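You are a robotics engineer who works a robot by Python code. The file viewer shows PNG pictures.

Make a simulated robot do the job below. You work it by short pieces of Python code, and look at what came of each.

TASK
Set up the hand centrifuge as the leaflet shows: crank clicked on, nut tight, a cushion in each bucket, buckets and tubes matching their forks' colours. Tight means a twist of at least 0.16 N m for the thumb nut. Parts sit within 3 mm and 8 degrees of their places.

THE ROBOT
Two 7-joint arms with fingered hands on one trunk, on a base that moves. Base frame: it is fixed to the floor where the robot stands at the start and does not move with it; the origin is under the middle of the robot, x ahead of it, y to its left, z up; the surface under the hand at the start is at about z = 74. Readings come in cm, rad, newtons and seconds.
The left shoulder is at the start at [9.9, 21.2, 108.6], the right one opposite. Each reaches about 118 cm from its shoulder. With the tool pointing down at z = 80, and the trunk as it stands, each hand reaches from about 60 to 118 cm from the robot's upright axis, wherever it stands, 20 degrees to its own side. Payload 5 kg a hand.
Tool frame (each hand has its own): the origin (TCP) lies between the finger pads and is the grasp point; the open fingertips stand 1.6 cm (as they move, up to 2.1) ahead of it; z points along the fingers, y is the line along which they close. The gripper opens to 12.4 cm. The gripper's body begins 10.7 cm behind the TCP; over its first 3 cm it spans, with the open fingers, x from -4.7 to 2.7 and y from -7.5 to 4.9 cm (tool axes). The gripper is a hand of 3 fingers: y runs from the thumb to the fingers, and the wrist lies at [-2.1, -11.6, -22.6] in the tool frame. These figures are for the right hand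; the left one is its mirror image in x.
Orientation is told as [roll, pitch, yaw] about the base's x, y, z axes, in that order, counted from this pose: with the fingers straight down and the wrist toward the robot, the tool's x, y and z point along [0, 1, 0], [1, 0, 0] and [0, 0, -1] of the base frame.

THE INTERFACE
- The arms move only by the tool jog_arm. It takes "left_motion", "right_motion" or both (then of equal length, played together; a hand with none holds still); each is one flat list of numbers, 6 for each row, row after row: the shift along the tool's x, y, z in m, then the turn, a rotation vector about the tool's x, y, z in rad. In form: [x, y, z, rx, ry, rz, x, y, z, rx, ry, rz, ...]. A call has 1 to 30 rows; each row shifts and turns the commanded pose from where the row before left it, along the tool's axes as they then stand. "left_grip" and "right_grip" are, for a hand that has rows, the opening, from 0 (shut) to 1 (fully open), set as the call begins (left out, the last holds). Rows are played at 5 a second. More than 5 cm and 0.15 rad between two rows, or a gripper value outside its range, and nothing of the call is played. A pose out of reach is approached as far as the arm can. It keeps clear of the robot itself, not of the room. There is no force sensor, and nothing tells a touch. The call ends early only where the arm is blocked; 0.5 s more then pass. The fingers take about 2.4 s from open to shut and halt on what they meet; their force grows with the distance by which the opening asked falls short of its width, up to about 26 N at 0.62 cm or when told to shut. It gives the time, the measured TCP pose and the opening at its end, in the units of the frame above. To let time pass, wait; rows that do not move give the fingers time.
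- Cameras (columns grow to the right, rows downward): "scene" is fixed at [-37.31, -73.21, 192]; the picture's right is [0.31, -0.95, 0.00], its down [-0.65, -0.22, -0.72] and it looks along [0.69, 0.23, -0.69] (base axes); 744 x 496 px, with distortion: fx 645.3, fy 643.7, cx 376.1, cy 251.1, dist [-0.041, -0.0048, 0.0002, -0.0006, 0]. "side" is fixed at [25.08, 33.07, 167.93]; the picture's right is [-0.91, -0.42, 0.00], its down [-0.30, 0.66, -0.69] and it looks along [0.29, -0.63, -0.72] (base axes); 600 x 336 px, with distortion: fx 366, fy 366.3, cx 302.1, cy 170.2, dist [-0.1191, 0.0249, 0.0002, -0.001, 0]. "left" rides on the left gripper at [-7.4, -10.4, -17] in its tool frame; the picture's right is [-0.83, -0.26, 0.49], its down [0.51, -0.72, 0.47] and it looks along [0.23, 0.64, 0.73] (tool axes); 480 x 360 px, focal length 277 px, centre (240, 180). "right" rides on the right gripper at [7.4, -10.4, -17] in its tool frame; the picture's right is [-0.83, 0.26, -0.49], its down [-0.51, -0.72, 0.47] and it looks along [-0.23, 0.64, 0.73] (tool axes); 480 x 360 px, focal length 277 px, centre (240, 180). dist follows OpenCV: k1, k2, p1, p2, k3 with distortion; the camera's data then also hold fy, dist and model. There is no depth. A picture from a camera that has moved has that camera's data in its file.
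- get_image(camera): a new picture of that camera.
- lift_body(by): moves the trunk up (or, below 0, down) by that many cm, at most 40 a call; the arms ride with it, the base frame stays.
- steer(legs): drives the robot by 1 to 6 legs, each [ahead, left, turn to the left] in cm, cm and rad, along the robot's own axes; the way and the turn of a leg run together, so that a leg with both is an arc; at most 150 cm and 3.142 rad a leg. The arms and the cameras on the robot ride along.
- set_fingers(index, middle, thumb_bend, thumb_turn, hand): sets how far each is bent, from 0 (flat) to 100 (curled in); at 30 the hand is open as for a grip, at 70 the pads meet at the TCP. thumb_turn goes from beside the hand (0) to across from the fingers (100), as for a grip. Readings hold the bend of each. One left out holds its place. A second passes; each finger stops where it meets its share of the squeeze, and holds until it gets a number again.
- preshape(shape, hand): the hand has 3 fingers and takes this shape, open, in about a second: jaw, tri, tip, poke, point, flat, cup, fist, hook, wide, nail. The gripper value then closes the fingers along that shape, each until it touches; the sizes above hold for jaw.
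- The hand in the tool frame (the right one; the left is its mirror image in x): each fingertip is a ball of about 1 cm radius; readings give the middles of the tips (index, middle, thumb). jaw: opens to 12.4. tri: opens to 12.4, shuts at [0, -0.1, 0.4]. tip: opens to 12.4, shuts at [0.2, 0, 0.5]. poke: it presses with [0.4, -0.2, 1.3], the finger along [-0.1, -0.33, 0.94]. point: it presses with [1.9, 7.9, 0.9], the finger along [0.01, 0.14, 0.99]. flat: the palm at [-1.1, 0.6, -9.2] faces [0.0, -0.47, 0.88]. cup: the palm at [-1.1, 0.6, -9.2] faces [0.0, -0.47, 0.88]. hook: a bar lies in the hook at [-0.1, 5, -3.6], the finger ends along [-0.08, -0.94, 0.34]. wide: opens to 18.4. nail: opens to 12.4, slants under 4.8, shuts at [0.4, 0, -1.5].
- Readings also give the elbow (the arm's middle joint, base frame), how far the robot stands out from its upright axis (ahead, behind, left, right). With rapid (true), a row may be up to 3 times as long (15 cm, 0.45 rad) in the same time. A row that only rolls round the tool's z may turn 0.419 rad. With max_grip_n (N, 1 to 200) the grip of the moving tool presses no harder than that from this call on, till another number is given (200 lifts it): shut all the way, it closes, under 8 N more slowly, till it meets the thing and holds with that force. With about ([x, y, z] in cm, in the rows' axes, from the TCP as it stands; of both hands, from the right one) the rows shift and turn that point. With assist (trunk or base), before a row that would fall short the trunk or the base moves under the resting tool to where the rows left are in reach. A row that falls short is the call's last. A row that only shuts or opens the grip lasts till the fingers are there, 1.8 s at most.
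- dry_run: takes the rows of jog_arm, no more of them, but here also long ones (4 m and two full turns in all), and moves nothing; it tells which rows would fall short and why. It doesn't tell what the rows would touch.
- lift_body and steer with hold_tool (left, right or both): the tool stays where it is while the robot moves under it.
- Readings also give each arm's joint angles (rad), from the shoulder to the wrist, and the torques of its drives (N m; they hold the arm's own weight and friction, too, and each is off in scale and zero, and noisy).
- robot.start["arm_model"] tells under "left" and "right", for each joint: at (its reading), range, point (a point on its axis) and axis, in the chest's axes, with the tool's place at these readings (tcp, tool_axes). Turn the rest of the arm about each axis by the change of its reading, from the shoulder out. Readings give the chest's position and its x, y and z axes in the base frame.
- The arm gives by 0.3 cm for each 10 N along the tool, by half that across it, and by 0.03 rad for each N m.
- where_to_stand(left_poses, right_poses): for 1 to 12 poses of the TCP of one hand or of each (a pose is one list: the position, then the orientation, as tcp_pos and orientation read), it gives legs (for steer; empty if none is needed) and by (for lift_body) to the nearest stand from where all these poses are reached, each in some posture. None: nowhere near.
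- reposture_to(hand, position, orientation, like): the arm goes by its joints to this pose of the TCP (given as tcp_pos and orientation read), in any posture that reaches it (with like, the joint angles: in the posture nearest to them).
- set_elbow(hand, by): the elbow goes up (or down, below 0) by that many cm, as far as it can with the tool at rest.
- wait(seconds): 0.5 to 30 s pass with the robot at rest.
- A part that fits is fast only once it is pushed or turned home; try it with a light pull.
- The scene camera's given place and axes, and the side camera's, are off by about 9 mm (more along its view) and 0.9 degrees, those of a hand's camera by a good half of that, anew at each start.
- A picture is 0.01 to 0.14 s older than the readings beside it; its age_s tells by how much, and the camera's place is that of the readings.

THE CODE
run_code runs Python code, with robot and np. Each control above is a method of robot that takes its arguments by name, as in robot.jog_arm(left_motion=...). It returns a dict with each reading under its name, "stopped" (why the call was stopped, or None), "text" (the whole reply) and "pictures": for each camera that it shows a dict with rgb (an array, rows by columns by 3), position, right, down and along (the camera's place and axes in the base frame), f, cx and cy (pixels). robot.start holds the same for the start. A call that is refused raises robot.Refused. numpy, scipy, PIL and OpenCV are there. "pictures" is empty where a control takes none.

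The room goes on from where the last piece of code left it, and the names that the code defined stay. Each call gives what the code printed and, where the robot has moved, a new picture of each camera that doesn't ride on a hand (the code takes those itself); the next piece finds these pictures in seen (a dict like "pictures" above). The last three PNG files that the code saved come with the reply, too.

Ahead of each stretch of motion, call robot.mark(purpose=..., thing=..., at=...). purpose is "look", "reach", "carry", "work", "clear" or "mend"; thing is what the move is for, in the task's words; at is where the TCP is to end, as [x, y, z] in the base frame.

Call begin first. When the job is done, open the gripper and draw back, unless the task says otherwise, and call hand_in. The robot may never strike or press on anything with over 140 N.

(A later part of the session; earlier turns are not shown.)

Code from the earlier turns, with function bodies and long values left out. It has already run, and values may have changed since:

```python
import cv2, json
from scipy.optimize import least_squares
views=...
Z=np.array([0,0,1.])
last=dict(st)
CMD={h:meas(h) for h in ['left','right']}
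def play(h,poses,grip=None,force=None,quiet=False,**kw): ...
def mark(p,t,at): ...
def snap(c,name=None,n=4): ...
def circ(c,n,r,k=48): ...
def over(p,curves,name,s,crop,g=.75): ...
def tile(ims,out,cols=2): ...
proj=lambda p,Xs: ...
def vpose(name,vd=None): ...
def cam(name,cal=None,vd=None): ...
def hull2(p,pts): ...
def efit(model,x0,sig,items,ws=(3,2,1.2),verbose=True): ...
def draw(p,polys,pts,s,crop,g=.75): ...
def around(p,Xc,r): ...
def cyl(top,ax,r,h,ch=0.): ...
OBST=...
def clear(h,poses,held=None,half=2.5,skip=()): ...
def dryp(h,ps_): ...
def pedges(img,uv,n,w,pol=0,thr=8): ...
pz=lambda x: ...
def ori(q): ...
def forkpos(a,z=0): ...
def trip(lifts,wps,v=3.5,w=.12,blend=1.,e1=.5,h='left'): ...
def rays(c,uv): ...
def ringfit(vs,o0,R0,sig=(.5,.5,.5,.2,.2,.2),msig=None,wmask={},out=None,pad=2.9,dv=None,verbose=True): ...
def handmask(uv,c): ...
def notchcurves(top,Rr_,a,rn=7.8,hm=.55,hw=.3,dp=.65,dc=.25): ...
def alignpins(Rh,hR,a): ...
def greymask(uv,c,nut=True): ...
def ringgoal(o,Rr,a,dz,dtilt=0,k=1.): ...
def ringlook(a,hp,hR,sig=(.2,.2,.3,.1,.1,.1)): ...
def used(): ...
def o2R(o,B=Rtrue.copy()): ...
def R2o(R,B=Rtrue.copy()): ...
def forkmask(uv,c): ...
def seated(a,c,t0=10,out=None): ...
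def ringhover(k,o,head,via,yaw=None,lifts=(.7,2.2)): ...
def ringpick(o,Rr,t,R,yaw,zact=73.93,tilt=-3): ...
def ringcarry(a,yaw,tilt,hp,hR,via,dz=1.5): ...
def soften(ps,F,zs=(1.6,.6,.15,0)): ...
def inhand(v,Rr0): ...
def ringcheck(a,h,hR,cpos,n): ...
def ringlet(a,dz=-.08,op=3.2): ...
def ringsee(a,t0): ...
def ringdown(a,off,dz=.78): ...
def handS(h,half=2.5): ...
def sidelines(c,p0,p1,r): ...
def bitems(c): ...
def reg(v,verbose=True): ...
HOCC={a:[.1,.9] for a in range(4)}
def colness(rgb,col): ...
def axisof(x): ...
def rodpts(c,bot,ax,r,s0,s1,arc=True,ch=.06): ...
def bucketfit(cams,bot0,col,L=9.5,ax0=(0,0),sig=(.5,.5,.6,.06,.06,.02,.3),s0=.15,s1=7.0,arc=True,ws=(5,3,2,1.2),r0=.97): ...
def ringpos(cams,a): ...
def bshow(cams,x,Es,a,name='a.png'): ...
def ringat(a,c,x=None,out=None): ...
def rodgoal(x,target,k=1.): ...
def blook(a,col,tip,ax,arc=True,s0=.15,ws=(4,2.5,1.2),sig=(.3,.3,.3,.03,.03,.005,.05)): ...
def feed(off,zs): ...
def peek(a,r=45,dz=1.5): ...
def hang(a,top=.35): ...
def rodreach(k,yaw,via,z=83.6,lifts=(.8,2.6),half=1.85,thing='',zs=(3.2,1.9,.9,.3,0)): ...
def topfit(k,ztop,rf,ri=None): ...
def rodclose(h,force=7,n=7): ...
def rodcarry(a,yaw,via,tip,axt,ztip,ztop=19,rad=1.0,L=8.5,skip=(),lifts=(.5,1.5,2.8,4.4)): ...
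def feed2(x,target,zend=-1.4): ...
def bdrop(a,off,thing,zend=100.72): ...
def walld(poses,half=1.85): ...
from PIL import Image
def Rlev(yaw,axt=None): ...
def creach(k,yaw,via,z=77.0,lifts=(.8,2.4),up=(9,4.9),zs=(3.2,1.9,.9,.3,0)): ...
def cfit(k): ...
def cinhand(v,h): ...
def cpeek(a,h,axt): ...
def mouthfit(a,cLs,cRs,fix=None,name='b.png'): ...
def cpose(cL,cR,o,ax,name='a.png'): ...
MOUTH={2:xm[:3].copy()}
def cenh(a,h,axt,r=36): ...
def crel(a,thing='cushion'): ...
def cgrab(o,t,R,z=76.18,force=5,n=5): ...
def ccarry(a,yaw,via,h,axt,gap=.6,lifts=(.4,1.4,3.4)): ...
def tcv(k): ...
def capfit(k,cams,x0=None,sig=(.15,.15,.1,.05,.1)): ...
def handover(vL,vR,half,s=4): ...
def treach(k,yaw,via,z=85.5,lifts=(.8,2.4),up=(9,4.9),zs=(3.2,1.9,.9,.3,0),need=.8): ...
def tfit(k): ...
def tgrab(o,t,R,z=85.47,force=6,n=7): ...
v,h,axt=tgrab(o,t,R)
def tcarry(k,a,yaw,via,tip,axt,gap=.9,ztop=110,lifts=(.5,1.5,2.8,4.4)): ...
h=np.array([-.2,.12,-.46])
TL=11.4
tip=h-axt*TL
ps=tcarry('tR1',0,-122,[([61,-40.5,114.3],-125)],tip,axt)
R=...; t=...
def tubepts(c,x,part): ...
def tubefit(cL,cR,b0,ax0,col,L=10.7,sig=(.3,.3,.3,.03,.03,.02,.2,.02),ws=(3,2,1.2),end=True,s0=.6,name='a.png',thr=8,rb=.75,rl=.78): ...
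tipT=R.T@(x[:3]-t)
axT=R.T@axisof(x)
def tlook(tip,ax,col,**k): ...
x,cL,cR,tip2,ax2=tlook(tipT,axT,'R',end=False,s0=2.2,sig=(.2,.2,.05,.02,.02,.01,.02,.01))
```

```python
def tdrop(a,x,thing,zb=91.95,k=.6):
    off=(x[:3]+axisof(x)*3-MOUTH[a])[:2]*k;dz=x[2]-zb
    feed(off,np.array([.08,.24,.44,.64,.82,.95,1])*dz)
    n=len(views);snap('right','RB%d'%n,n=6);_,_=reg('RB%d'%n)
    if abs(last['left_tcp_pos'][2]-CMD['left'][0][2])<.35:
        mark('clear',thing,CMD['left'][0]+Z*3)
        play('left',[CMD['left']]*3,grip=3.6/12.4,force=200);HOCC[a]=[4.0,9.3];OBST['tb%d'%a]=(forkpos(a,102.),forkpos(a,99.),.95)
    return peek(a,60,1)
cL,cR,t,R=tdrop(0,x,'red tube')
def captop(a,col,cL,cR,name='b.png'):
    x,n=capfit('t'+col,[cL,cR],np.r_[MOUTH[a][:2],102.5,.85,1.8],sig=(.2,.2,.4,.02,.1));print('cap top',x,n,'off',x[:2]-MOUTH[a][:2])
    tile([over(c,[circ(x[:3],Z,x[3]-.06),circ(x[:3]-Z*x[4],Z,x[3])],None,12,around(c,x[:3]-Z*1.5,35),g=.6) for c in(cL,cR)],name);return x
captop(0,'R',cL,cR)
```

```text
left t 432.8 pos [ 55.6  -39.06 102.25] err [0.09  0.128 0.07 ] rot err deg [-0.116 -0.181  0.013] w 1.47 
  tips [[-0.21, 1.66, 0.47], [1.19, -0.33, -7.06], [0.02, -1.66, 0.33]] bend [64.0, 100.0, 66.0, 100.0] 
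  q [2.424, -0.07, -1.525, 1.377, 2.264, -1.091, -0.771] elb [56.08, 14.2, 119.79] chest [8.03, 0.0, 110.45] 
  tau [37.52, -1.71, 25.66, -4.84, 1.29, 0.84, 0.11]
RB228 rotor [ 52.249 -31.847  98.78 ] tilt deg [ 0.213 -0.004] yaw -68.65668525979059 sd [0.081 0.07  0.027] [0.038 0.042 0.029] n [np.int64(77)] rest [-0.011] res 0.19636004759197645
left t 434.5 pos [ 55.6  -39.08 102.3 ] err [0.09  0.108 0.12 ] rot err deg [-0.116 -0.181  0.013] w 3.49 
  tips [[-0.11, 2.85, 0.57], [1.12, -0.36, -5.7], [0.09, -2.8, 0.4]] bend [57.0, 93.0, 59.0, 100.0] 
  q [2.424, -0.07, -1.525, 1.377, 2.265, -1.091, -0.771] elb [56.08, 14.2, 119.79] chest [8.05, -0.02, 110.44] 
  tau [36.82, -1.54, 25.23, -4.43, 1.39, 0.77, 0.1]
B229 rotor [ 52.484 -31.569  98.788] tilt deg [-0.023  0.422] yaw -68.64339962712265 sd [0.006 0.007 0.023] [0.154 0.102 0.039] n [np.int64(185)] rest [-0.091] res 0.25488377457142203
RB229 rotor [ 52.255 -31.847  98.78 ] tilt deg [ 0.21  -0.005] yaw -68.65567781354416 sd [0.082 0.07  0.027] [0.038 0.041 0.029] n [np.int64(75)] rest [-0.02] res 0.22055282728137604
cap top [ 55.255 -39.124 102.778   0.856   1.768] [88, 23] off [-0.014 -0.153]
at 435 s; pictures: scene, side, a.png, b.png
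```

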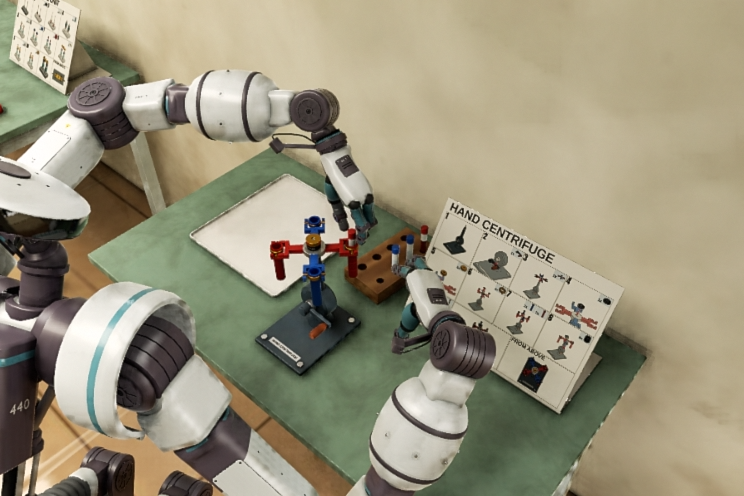

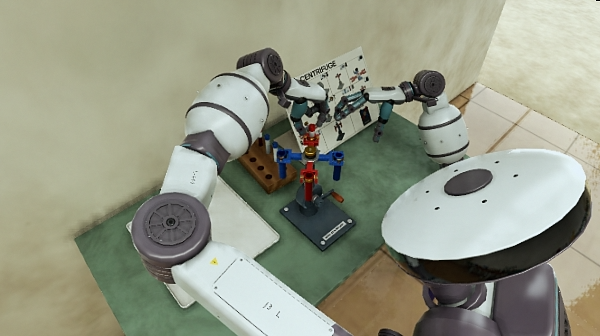

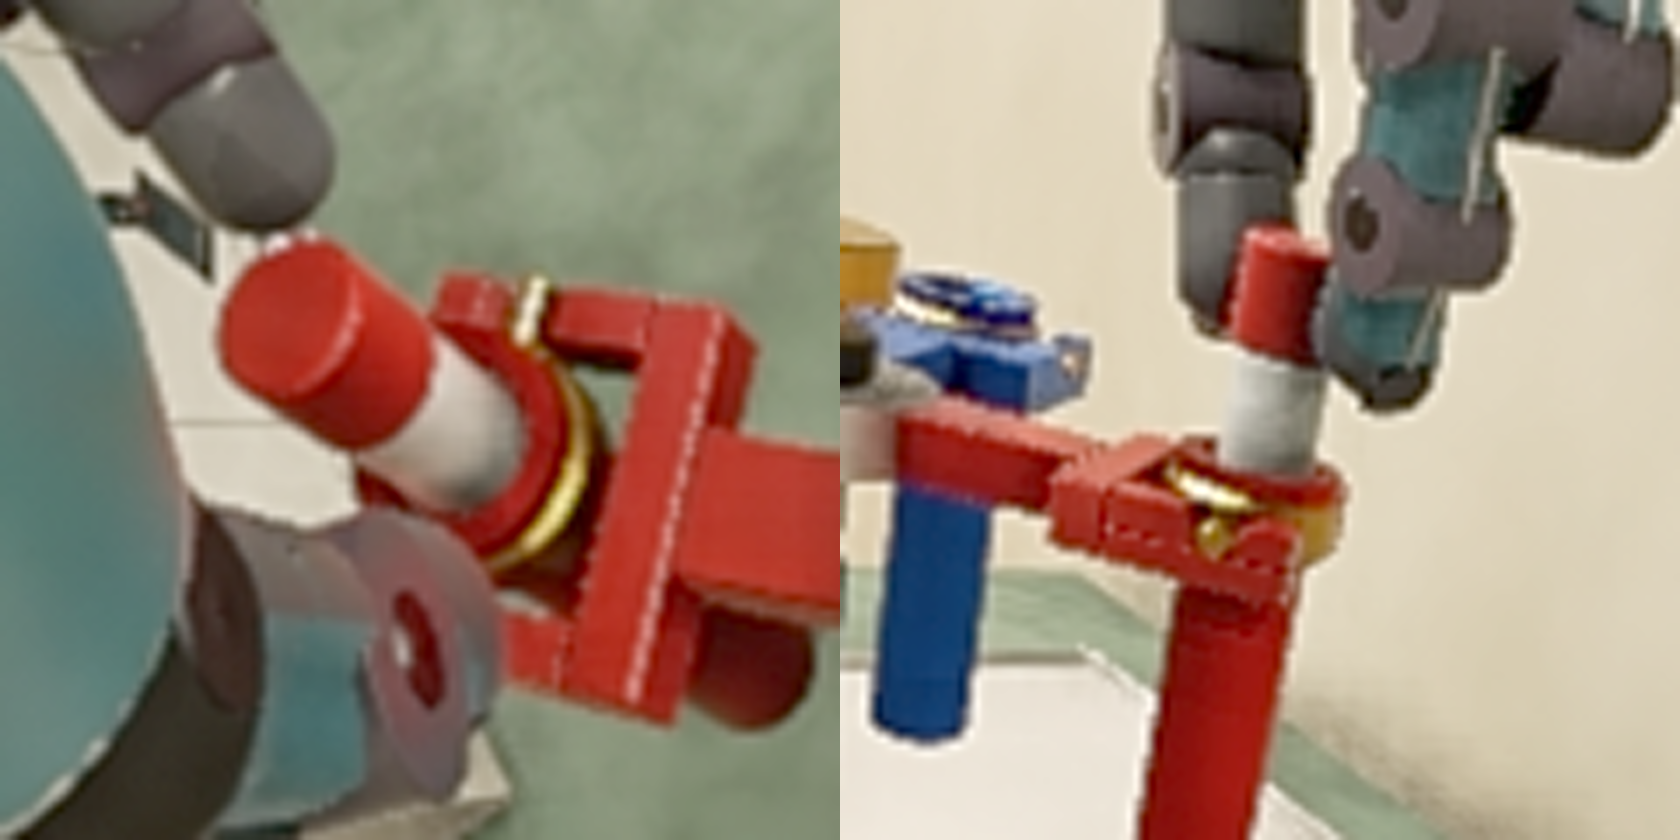

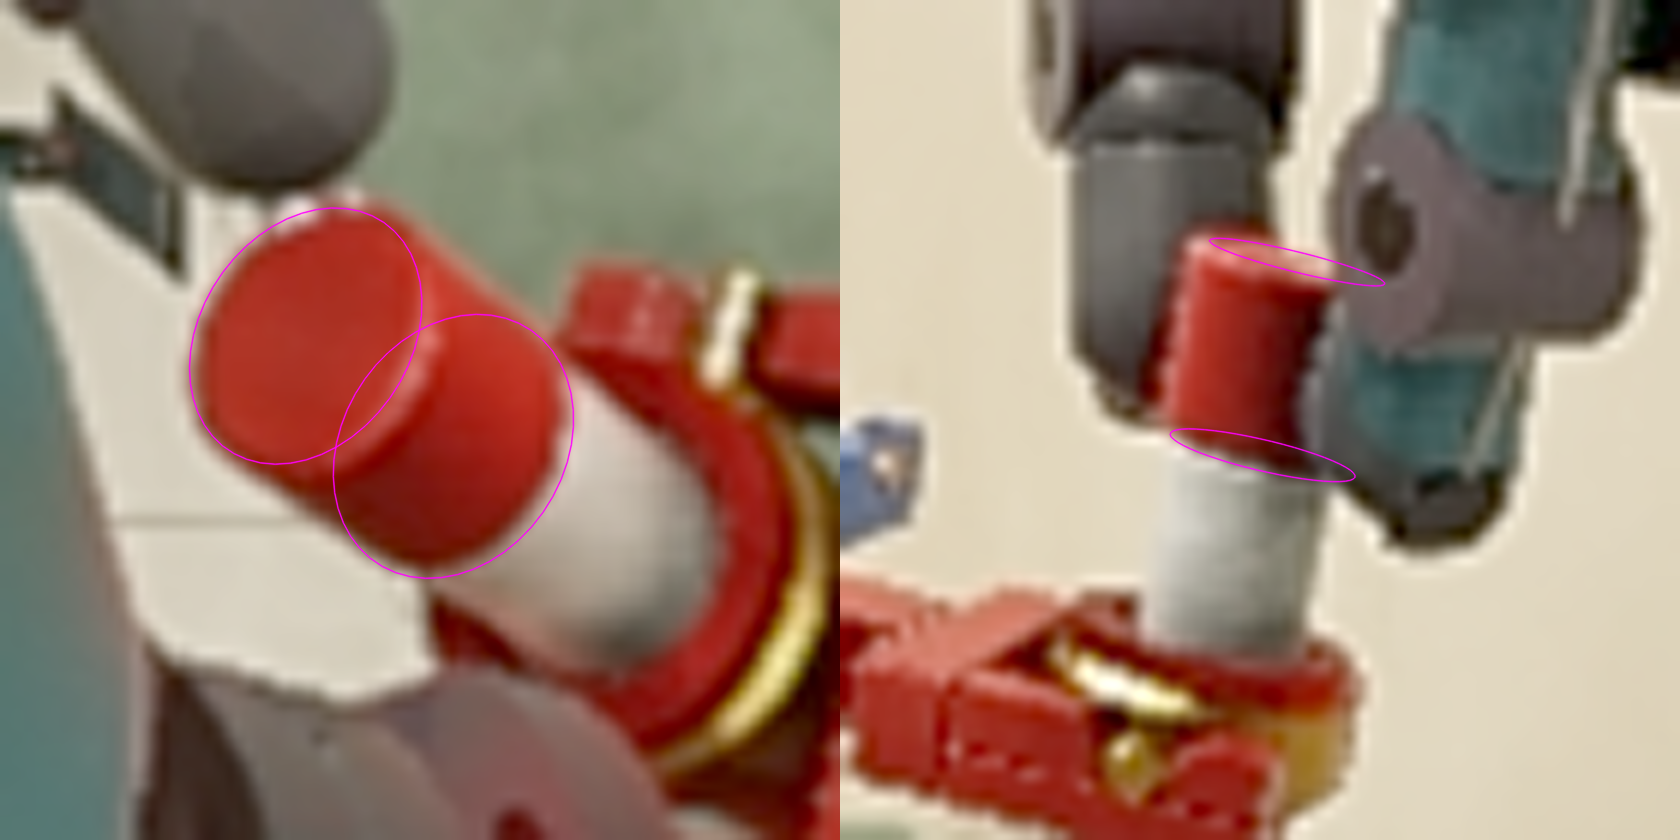

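```python
ps=treach('tB1',-112,[(np.array([62,-41,106.5]),Rlev(-118)),(np.array([69.8,-43.9,102.5]),Rlev(-112))],lifts=(.8,2.2,3.6),z=85.42)
if ps:
    mark('reach','blue tube',ps[-1][0]);play('left',ps,grip=3.5/12.4,force=200);o,t,R=tfit('tB1')
cp=[reg(v_,False)[0] for v_ in('RB228','RB229')]
tile([over(c,[circ(forkpos(0,102.8),Z,.85)],None,12,around(c,forkpos(0,101),32),g=.6) for c in cp],'b.png')
```

```text
18 [((1.7, 13), 'leafL'), ((3.0, 0), 'tb0'), ((3.6, 13), 'tB2'), ((4.8, 14), 'pr1-1')] wall 10.8
left t 438.6 pos [ 70.55 -44.54  85.72] err [ 0.12  -0.029  0.3  ] rot err deg [-0.264  0.057  0.333] w 3.4 
  tips [[-0.11, 2.65, 0.48], [1.12, -0.36, -5.7], [0.09, -2.8, 0.4]] bend [58.0, 93.0, 59.0, 100.0] 
  q [2.201, -0.276, -1.623, 0.85, 2.171, -1.086, -0.979] elb [54.92, 4.41, 108.99] chest [8.05, -0.02, 110.45] 
  tau [41.2, -7.0, 21.74, -3.1, 1.27, 0.56, 0.22]
tB1 cap [ 70.54  -44.404  85.883   0.864   1.84 ] [92] off [ 0.123 -0.009  0.   ] in tool [-0.073 -0.145 -0.188] hand err [ 0.122 -0.063  0.283]
at 439 s; pictures: scene, side, a.png, b.png
```

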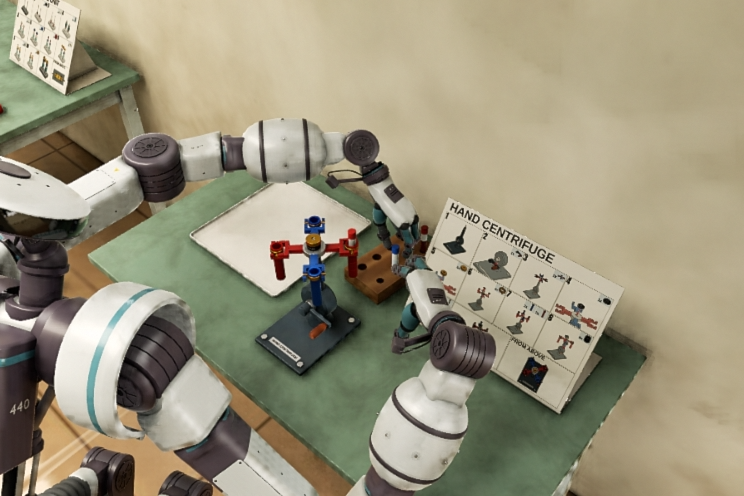

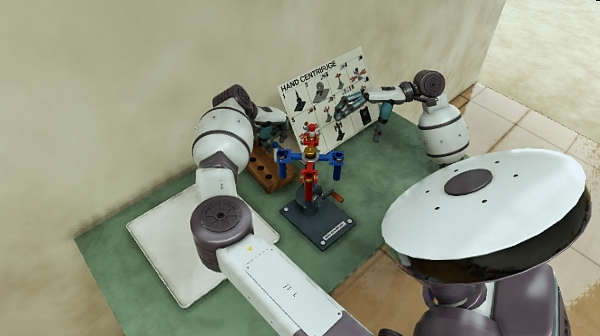

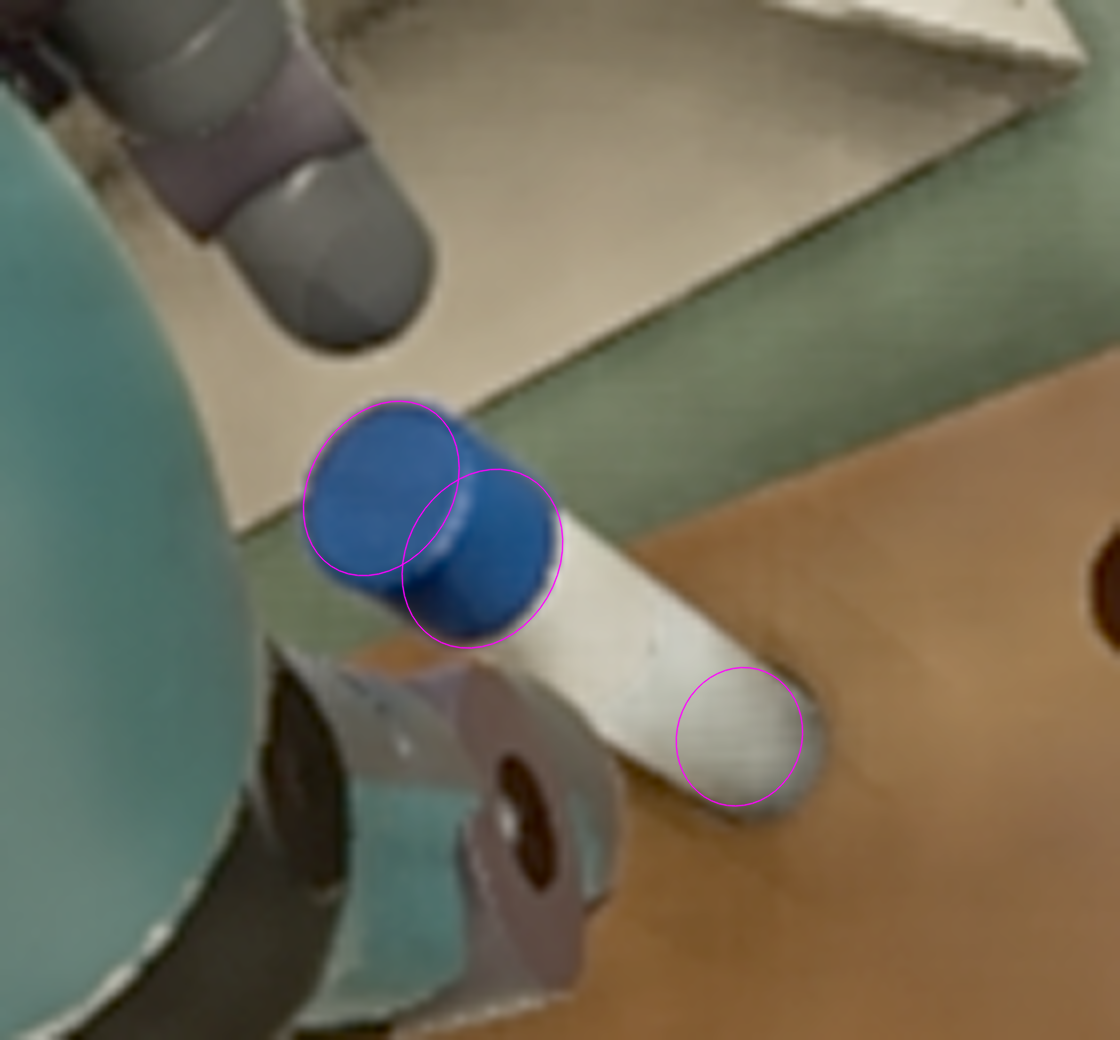

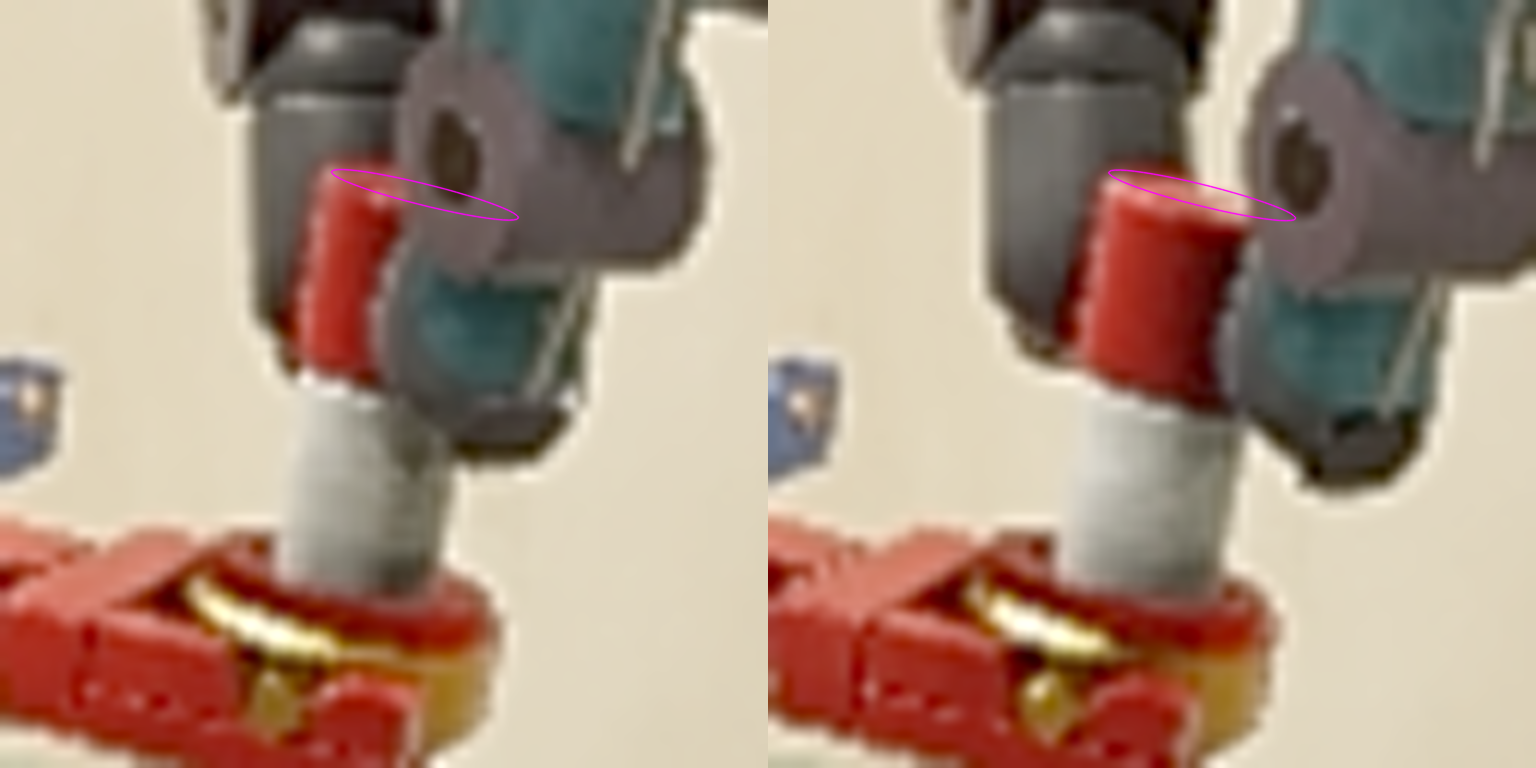

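```python
v,h,axt=tgrab(o,t,R,z=85.5)
Image.open('a.png').save('b.png')
w_=last['left_gripper_width']
axt=(axt+axT)/2;axt/=np.linalg.norm(axt);tip=np.array([-.17,.06,h[2]-.2])-axt*10.98;print(tip,axt)
ps=tcarry('tB1',3,-88,[([63,-42.5,116.5],-106),([50,-37,116.3],-92)],tip,axt,gap=1.0,ztop=111) if .7<w_<2.1 else None
if ps:
    mark('carry','blue tube',ps[-1][0]-Z*8.3);play('left',ps);del OBST['tB1']
    x,cL,cR,tipT,axT2=tlook(tip,axt,'B',sig=(.3,.3,.2,.03,.03,.01,.02,.01),thr=5)
```

```text
left t 440.5 pos [ 70.59 -44.56  85.42] err [ 0.1   -0.094  0.172] rot err deg [-0.264  0.057  0.333] w 1.51 
  tips [[-0.23, 1.64, 0.46], [1.2, -0.4, -6.59], [-0.02, -1.85, 0.29]] bend [66.0, 98.0, 65.0, 100.0] 
  q [2.203, -0.278, -1.644, 0.843, 2.194, -1.077, -0.993] elb [54.84, 4.53, 109.45] chest [8.1, -0.18, 110.47] 
  tau [41.31, -4.05, 21.53, -2.72, 1.34, 0.62, 0.2]
top in tool [-0.077 -0.113 -0.483] z 85.4065520280708
[-0.163 -0.642 10.275] [-0.001  0.064 -0.998]
24 [((3.1, 11), ('held', 'tb0')), ((3.4, 0), ('held', 'tB2')), ((3.6, 15), ('held', 'bk3')), ((4.2, 15), ('held', 'arm3'))] wall 10.8
left t 445.7 pos [ 45.39 -34.5  110.43] err [ 0.009  0.071 -0.035] rot err deg [-0.235  0.186 -0.192] w 1.57 
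  tips [[-0.23, 1.64, 0.46], [1.2, -0.31, -7.17], [-0.02, -1.85, 0.29]] bend [65.0, 100.0, 65.0, 100.0] 
  q [2.662, 0.101, -1.471, 1.848, 1.857, -0.887, 0.3] elb [52.63, 22.56, 130.09] chest [8.23, 0.0, 109.78] 
  tau [32.18, 1.39, 24.93, -9.35, 0.39, 1.15, 0.26]
B233 rotor [ 52.624 -31.674  99.003] tilt deg [-0.029 -0.008] yaw -70.70551826491379 sd [0.086 0.086 0.25 ] [0.115 0.12  0.244] n [np.int64(36)] rest [0.216] res 0.3200744331289872
RB233 rotor [ 52.304 -31.796  98.747] tilt deg [0.205 0.004] yaw -68.65568206506956 sd [0.079 0.07  0.027] [0.039 0.04  0.029] n [np.int64(58)] rest [-0.067] res 0.1121565361575183
bottom [ 44.983 -34.771  99.825] lean [-0.211  0.255] rb,L,rl [ 0.774 11.233  0.734] sd [0.008 0.012 0.017] n [68, 36, 10, 66, 39, 8] res 0.16
bottom off mouth [-0.259 -0.178  0.575]
tip in tool [-0.248 -0.777 10.432] axis [-0.006  0.064 -0.998] hand err [-0.055  0.069  0.038]
at 446 s; pictures: scene, side, b.png, a.png
```

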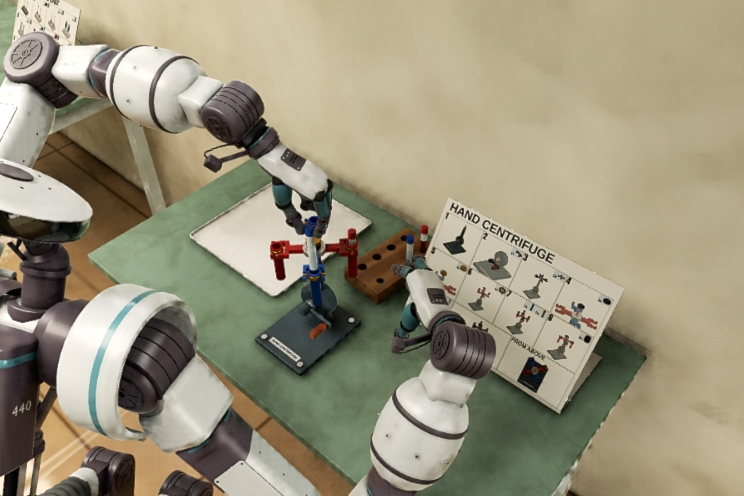

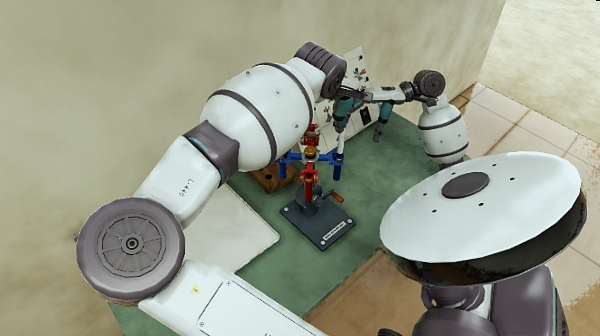

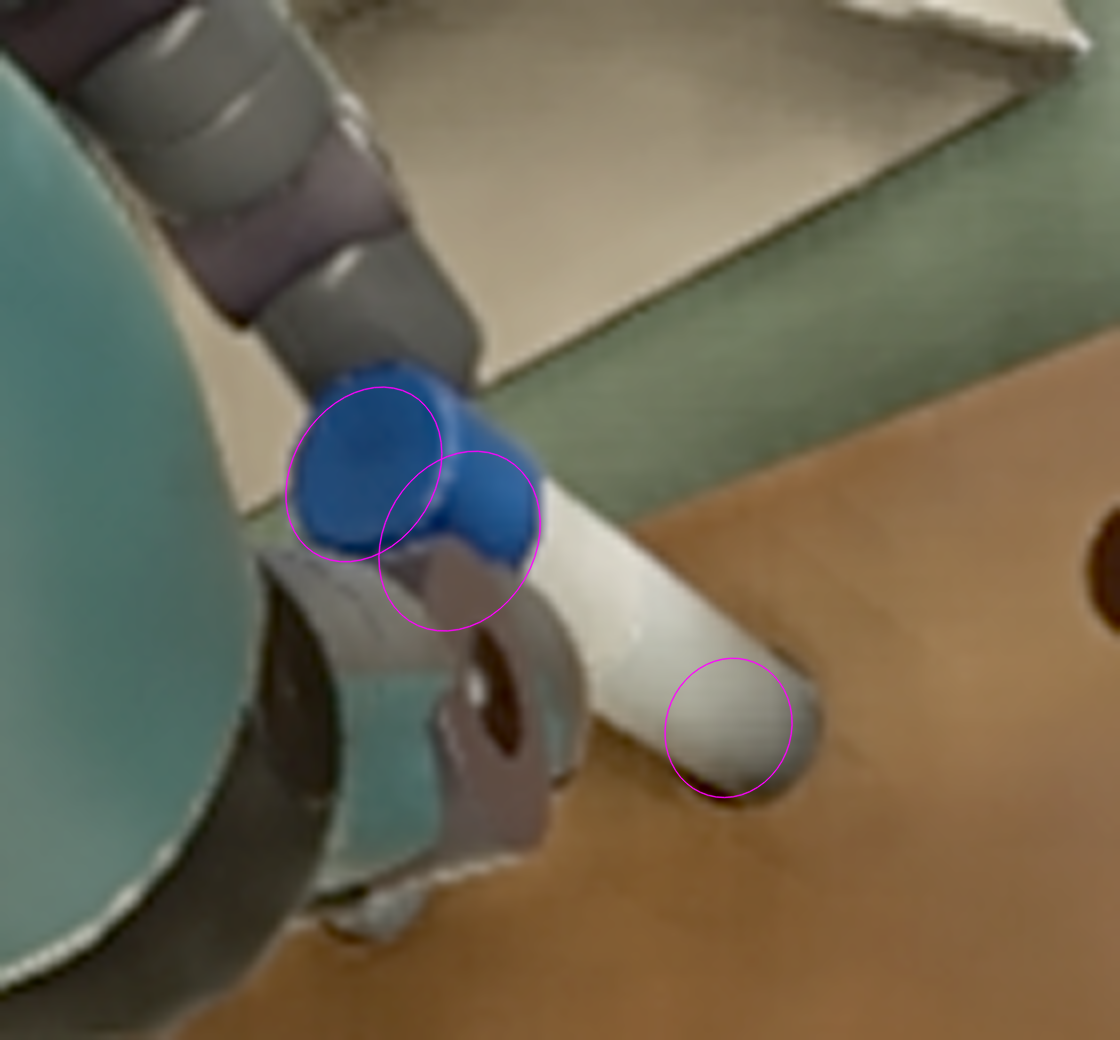

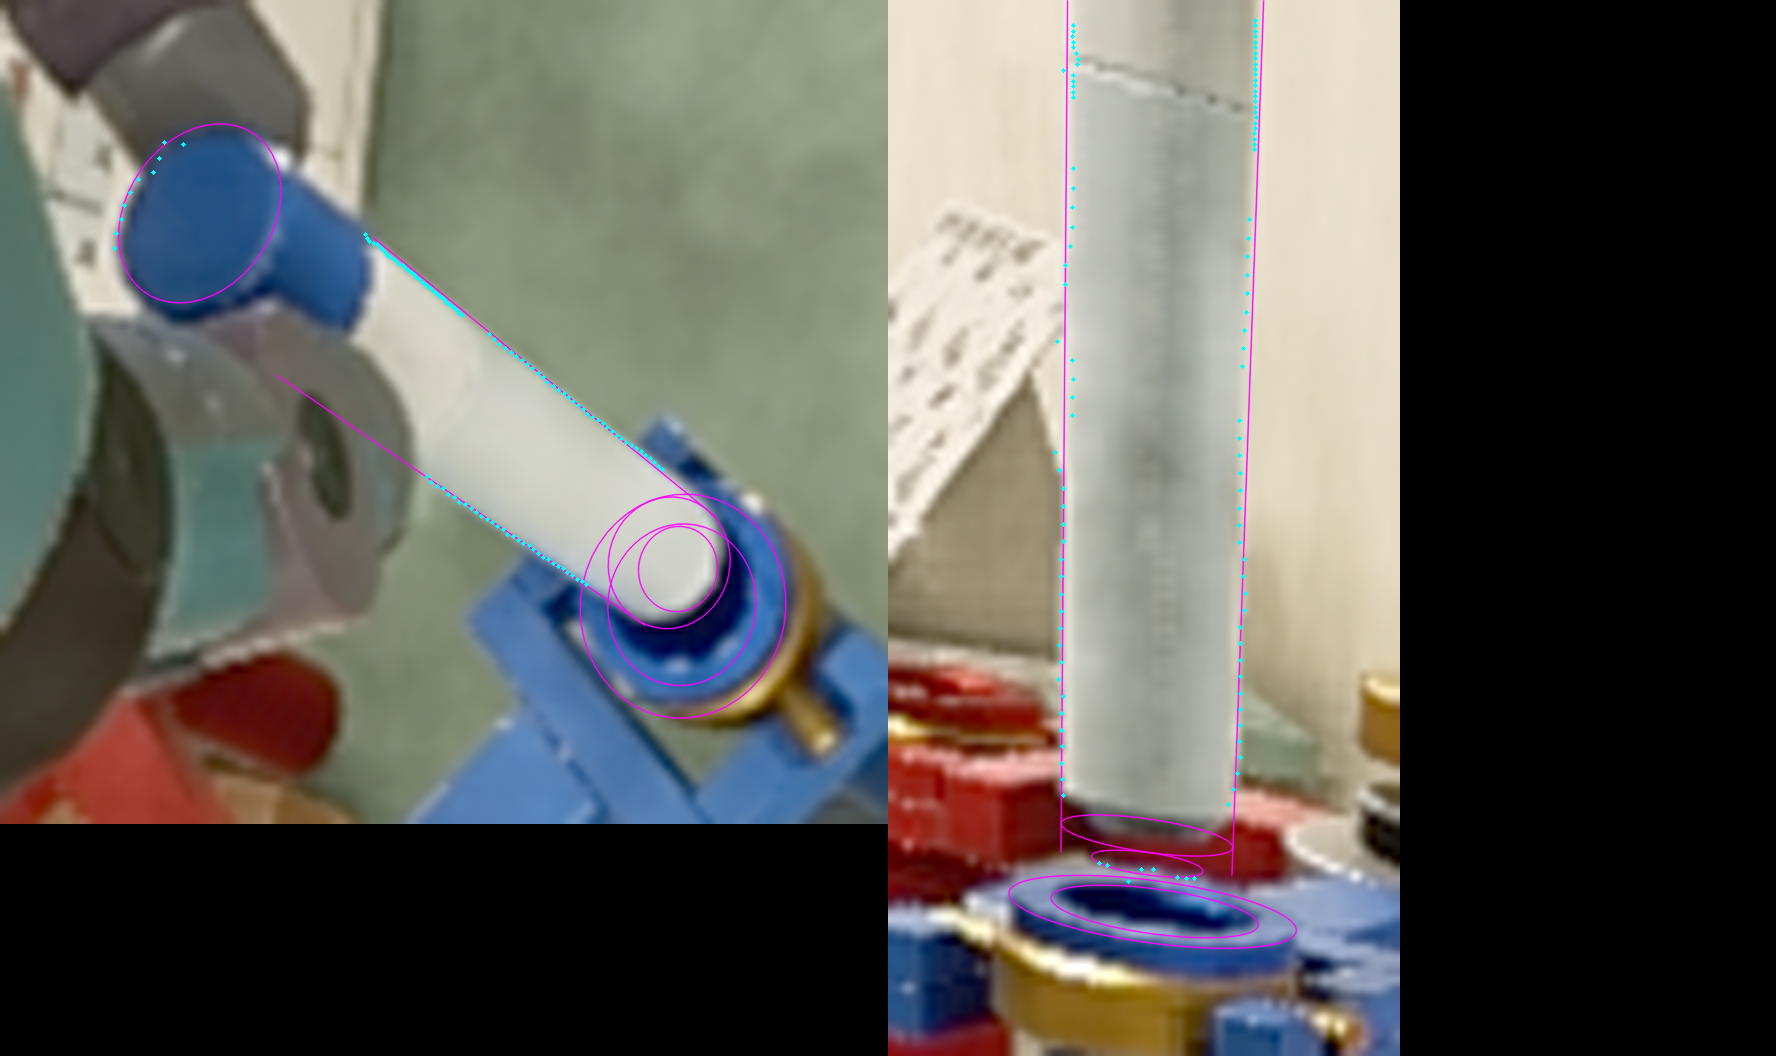

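```python
def regm(v,a,zfix=.05):
    """left view shifted only so that bucket a's mouth and flange fit"""
    c=cam(v);m=MOUTH[a]
    def k(c_,n): return (n@[.87,.5]>-.35)
    its=[dict(cam=c,curve=lambda x,c:ori(proj(c,circ(m+x,Z,1.31))),pol=0,keep=k,thr=8),dict(cam=c,curve=lambda x,c:ori(proj(c,circ(m+x,Z,.93))),pol=0,keep=k,thr=8)]
    x,Es=efit(None,[0,0,.06],[.15,.15,zfix],its,ws=(2,1.5,1),verbose=False);print('shift',x,[len(E) for E in Es])
    c2=dict(c);c2['position']=c['position']-x;t,R=vpose(v);return c2,(t-x,R)
cL,(t,R)=regm('B233',3)
x=tubefit(cL,cR,np.array([45.0,-34.75,100.15]),R@axt,'B',L=10.98,sig=(.3,.3,.03,.03,.03,.01,.02,.01),thr=5,ws=(2,1.5,1.),rb=.76,rl=.76)
print('tip in tool',R.T@(x[:3]-t),R.T@axisof(x))
```

```text
shift [0.044 0.067 0.077] [42, 32]
bottom [ 45.091 -34.632 100.158] lean [-0.28   0.207] rb,L,rl [ 0.783 10.886  0.74 ] sd [0.008 0.011 0.011] n [67, 36, 11, 57, 40, 10] res 0.12
bottom off mouth [-0.151 -0.04   0.908]
tip in tool [-0.169 -0.646 10.248] [-0.007  0.065 -0.998]
at 446 s; pictures: a.png
```

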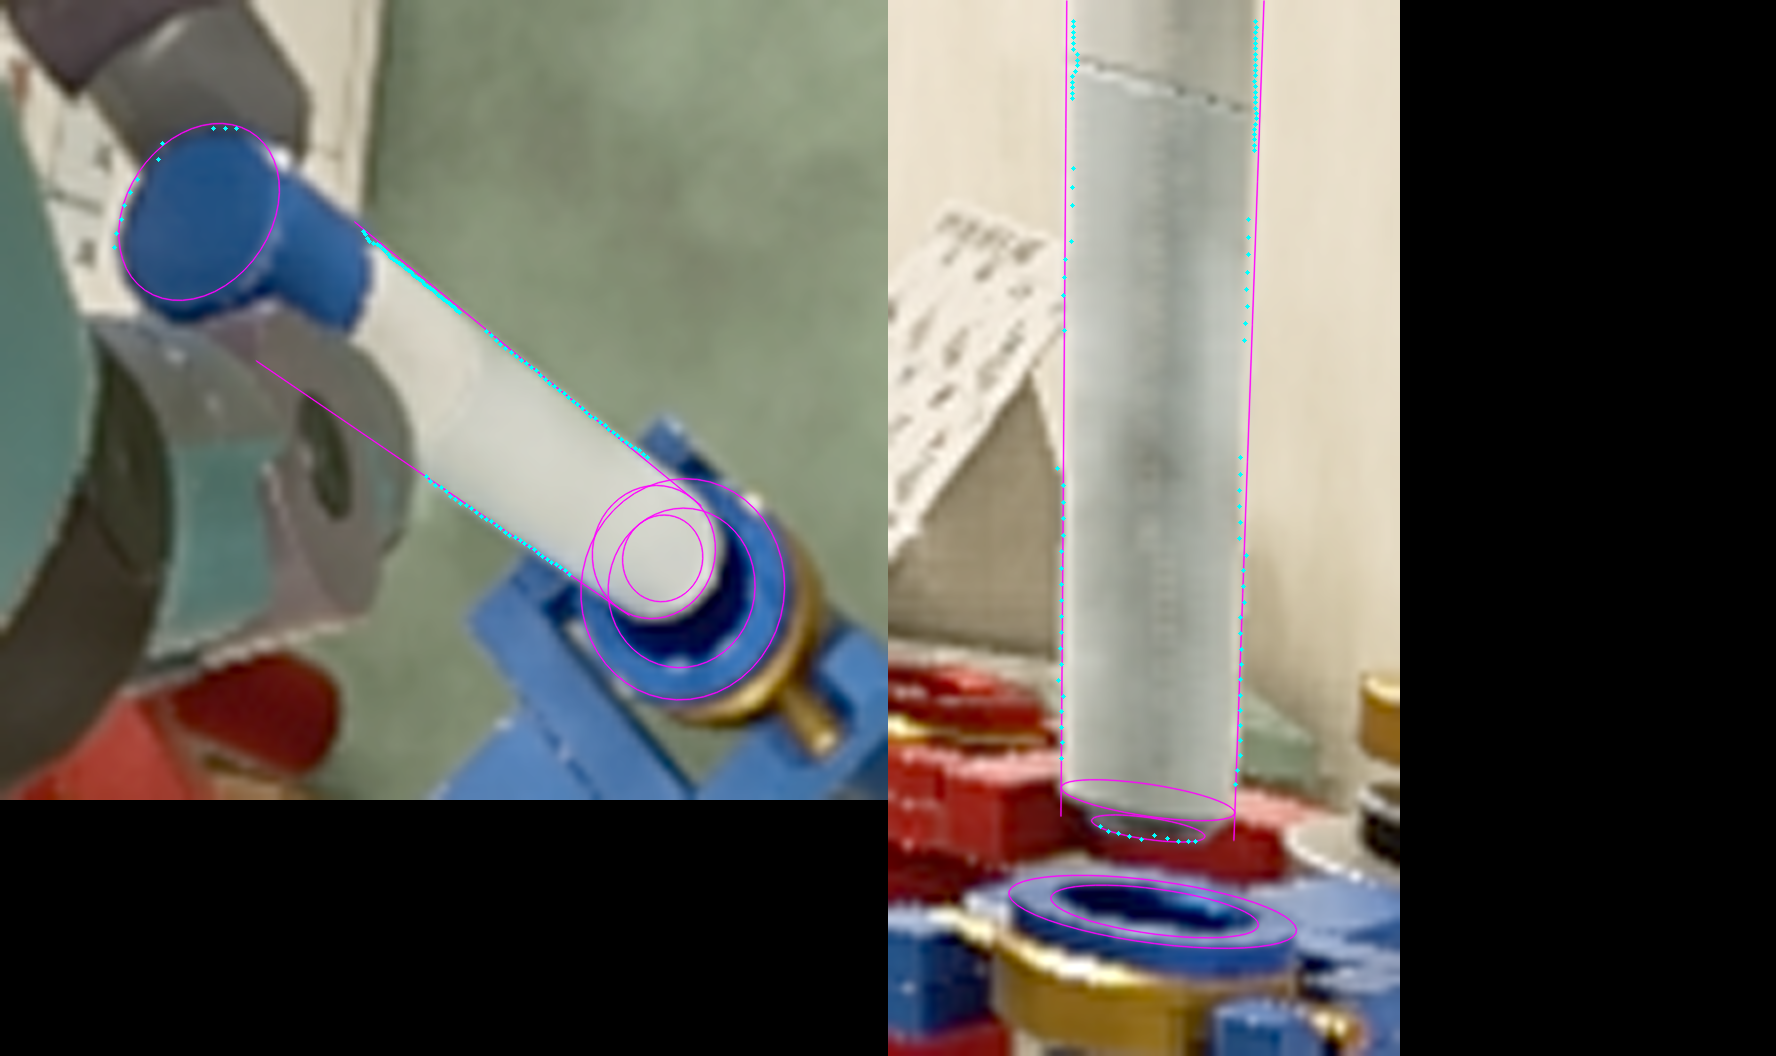

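```python
tipT=R.T@(x[:3]-t);axB=R.T@axisof(x)
feed2(x,MOUTH[3]+[-.04,-.03,0],-1.4)
def tlook2(a,tip,ax,col,**k):
    n=len(views);snap('left','B%d'%n,n=8);snap('right','RB%d'%n,n=10)
    cL,(t,R)=regm('B%d'%n,a);cR,_=reg('RB%d'%n)
    x=tubefit(cL,cR,t+R@tip,R@ax,col,L=10.95,rb=.76,rl=.76,**k)
    print('tip in tool',R.T@(x[:3]-t),'axis',R.T@axisof(x),'hand err',vpose('B%d'%n)[0]-CMD['left'][0])
    return x,cL,cR,R.T@(x[:3]-t),R.T@axisof(x)
x,cL,cR,tip2,ax2=tlook2(3,tipT,axB,'B',end=False,s0=2.2,sig=(.2,.2,.05,.02,.02,.01,.02,.01),thr=5)
```

```text
left t 447.7 pos [ 45.54 -34.65 108.17] err [-0.002 -0.052  0.015] rot err deg [-0.269 -0.146  0.213] w 1.57 
  tips [[-0.23, 1.64, 0.46], [1.2, -0.31, -7.17], [-0.02, -1.85, 0.29]] bend [65.0, 100.0, 65.0, 100.0] 
  q [2.641, 0.099, -1.497, 1.866, 1.819, -0.867, 0.321] elb [53.26, 22.19, 129.35] chest [8.22, 0.0, 109.78] 
  tau [30.5, 0.46, 24.31, -9.56, 0.16, 1.22, 0.11]
shift [0.06  0.087 0.07 ] [31, 35]
RB235 rotor [ 52.298 -31.792  98.757] tilt deg [0.207 0.007] yaw -68.6553749862005 sd [0.078 0.07  0.027] [0.039 0.04  0.029] n [np.int64(57)] rest [-0.064] res 0.1502906985711157
bottom [ 45.222 -34.695  97.86 ] lean [-0.219  0.034] rb,L,rl [ 0.785 10.951  0.741] sd [0.009 0.013 0.026] n [67, 32, 10, 65, 70] res 0.14
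bottom off mouth [-0.021 -0.102 -1.39 ]
tip in tool [-0.185 -0.672 10.242] axis [-0.007  0.064 -0.998] hand err [-0.039 -0.014  0.037]
at 448 s; pictures: scene, side, a.png
```

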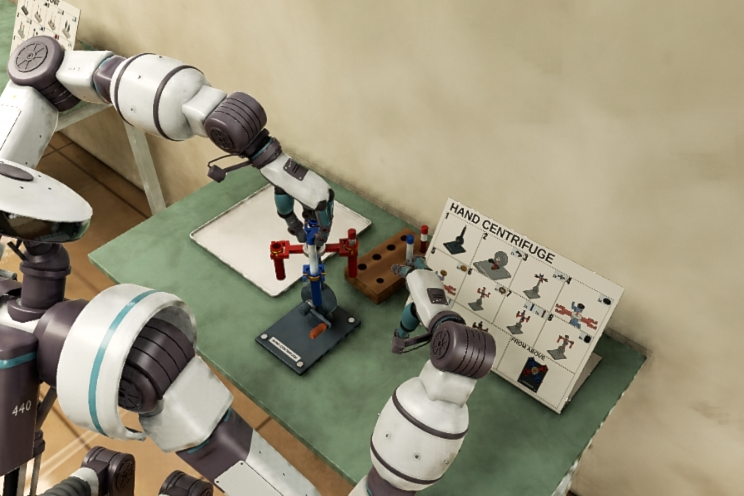

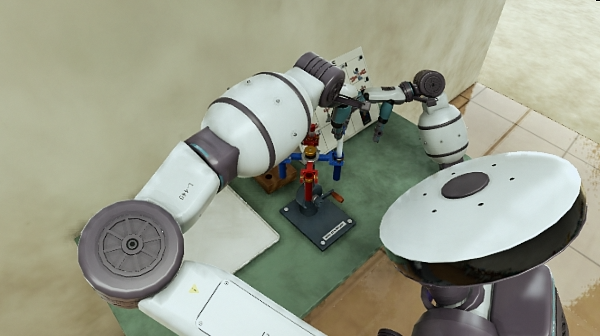

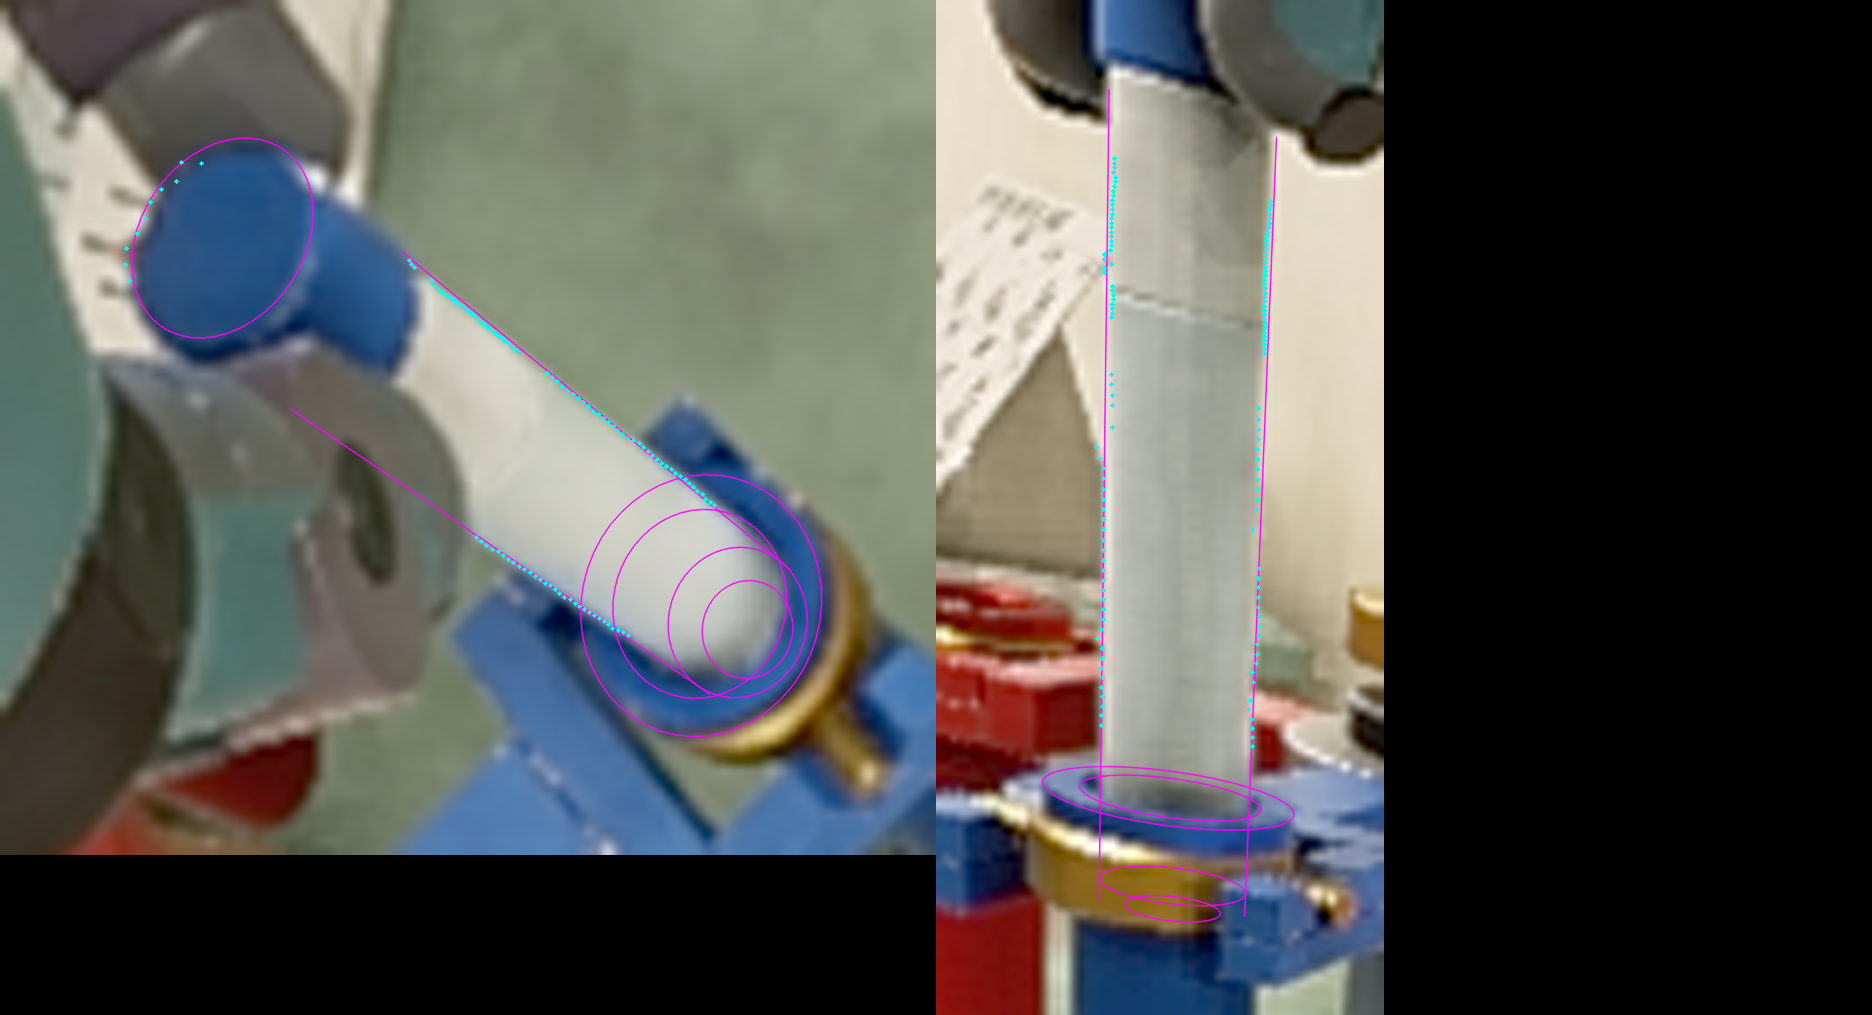

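```python
cL,cR,t,R=tdrop(3,x,'blue tube',zb=92.03)
captop(3,'B',cL,cR);
```

```text
left t 449.5 pos [ 45.53 -34.38 102.36] err [-0.032  0.158  0.034] rot err deg [-0.269 -0.146  0.099] w 1.57 
  tips [[-0.23, 1.64, 0.46], [1.2, -0.31, -7.17], [-0.02, -1.85, 0.29]] bend [65.0, 100.0, 65.0, 100.0] 
  q [2.594, 0.099, -1.569, 1.922, 1.71, -0.799, 0.379] elb [54.09, 22.31, 126.66] chest [8.21, -0.01, 109.83] 
  tau [30.28, 0.82, 24.17, -7.48, 0.19, 1.43, 0.21]
RB237 rotor [ 52.297 -31.754  98.735] tilt deg [0.2   0.015] yaw -68.65236633440392 sd [0.088 0.088 0.031] [0.042 0.039 0.029] n [np.int64(45)] rest [-0.152] res 0.2001704748594574
left t 451.3 pos [ 45.53 -34.36 102.37] err [-0.032  0.178  0.044] rot err deg [-0.269 -0.146  0.099] w 3.58 
  tips [[-0.16, 2.63, 0.52], [1.35, -0.5, -5.7], [-0.02, -2.93, 0.37]] bend [58.0, 93.0, 58.0, 100.0] 
  q [2.594, 0.099, -1.569, 1.922, 1.71, -0.799, 0.379] elb [54.09, 22.31, 126.66] chest [8.21, 0.0, 109.83] 
  tau [30.27, -0.09, 24.02, -8.43, -0.07, 1.19, 0.07]
B238 rotor [ 52.373 -31.485  98.827] tilt deg [-0.021  0.   ] yaw -68.99309866038485 sd [0.103 0.075 0.119] [0.115 0.116 0.355] n [np.int64(20)] rest [0.013] res 0.1137297019277499
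RB238 rotor [ 52.285 -31.793  98.748] tilt deg [0.191 0.009] yaw -68.64998305472385 sd [0.087 0.086 0.03 ] [0.04  0.041 0.029] n [np.int64(36)] rest [-0.166] res 0.156975964047855
cap top [ 45.292 -34.509 102.652   0.859   1.8  ] [24, 45] off [0.05  0.083]
at 451 s; pictures: scene, side, a.png, b.png
```

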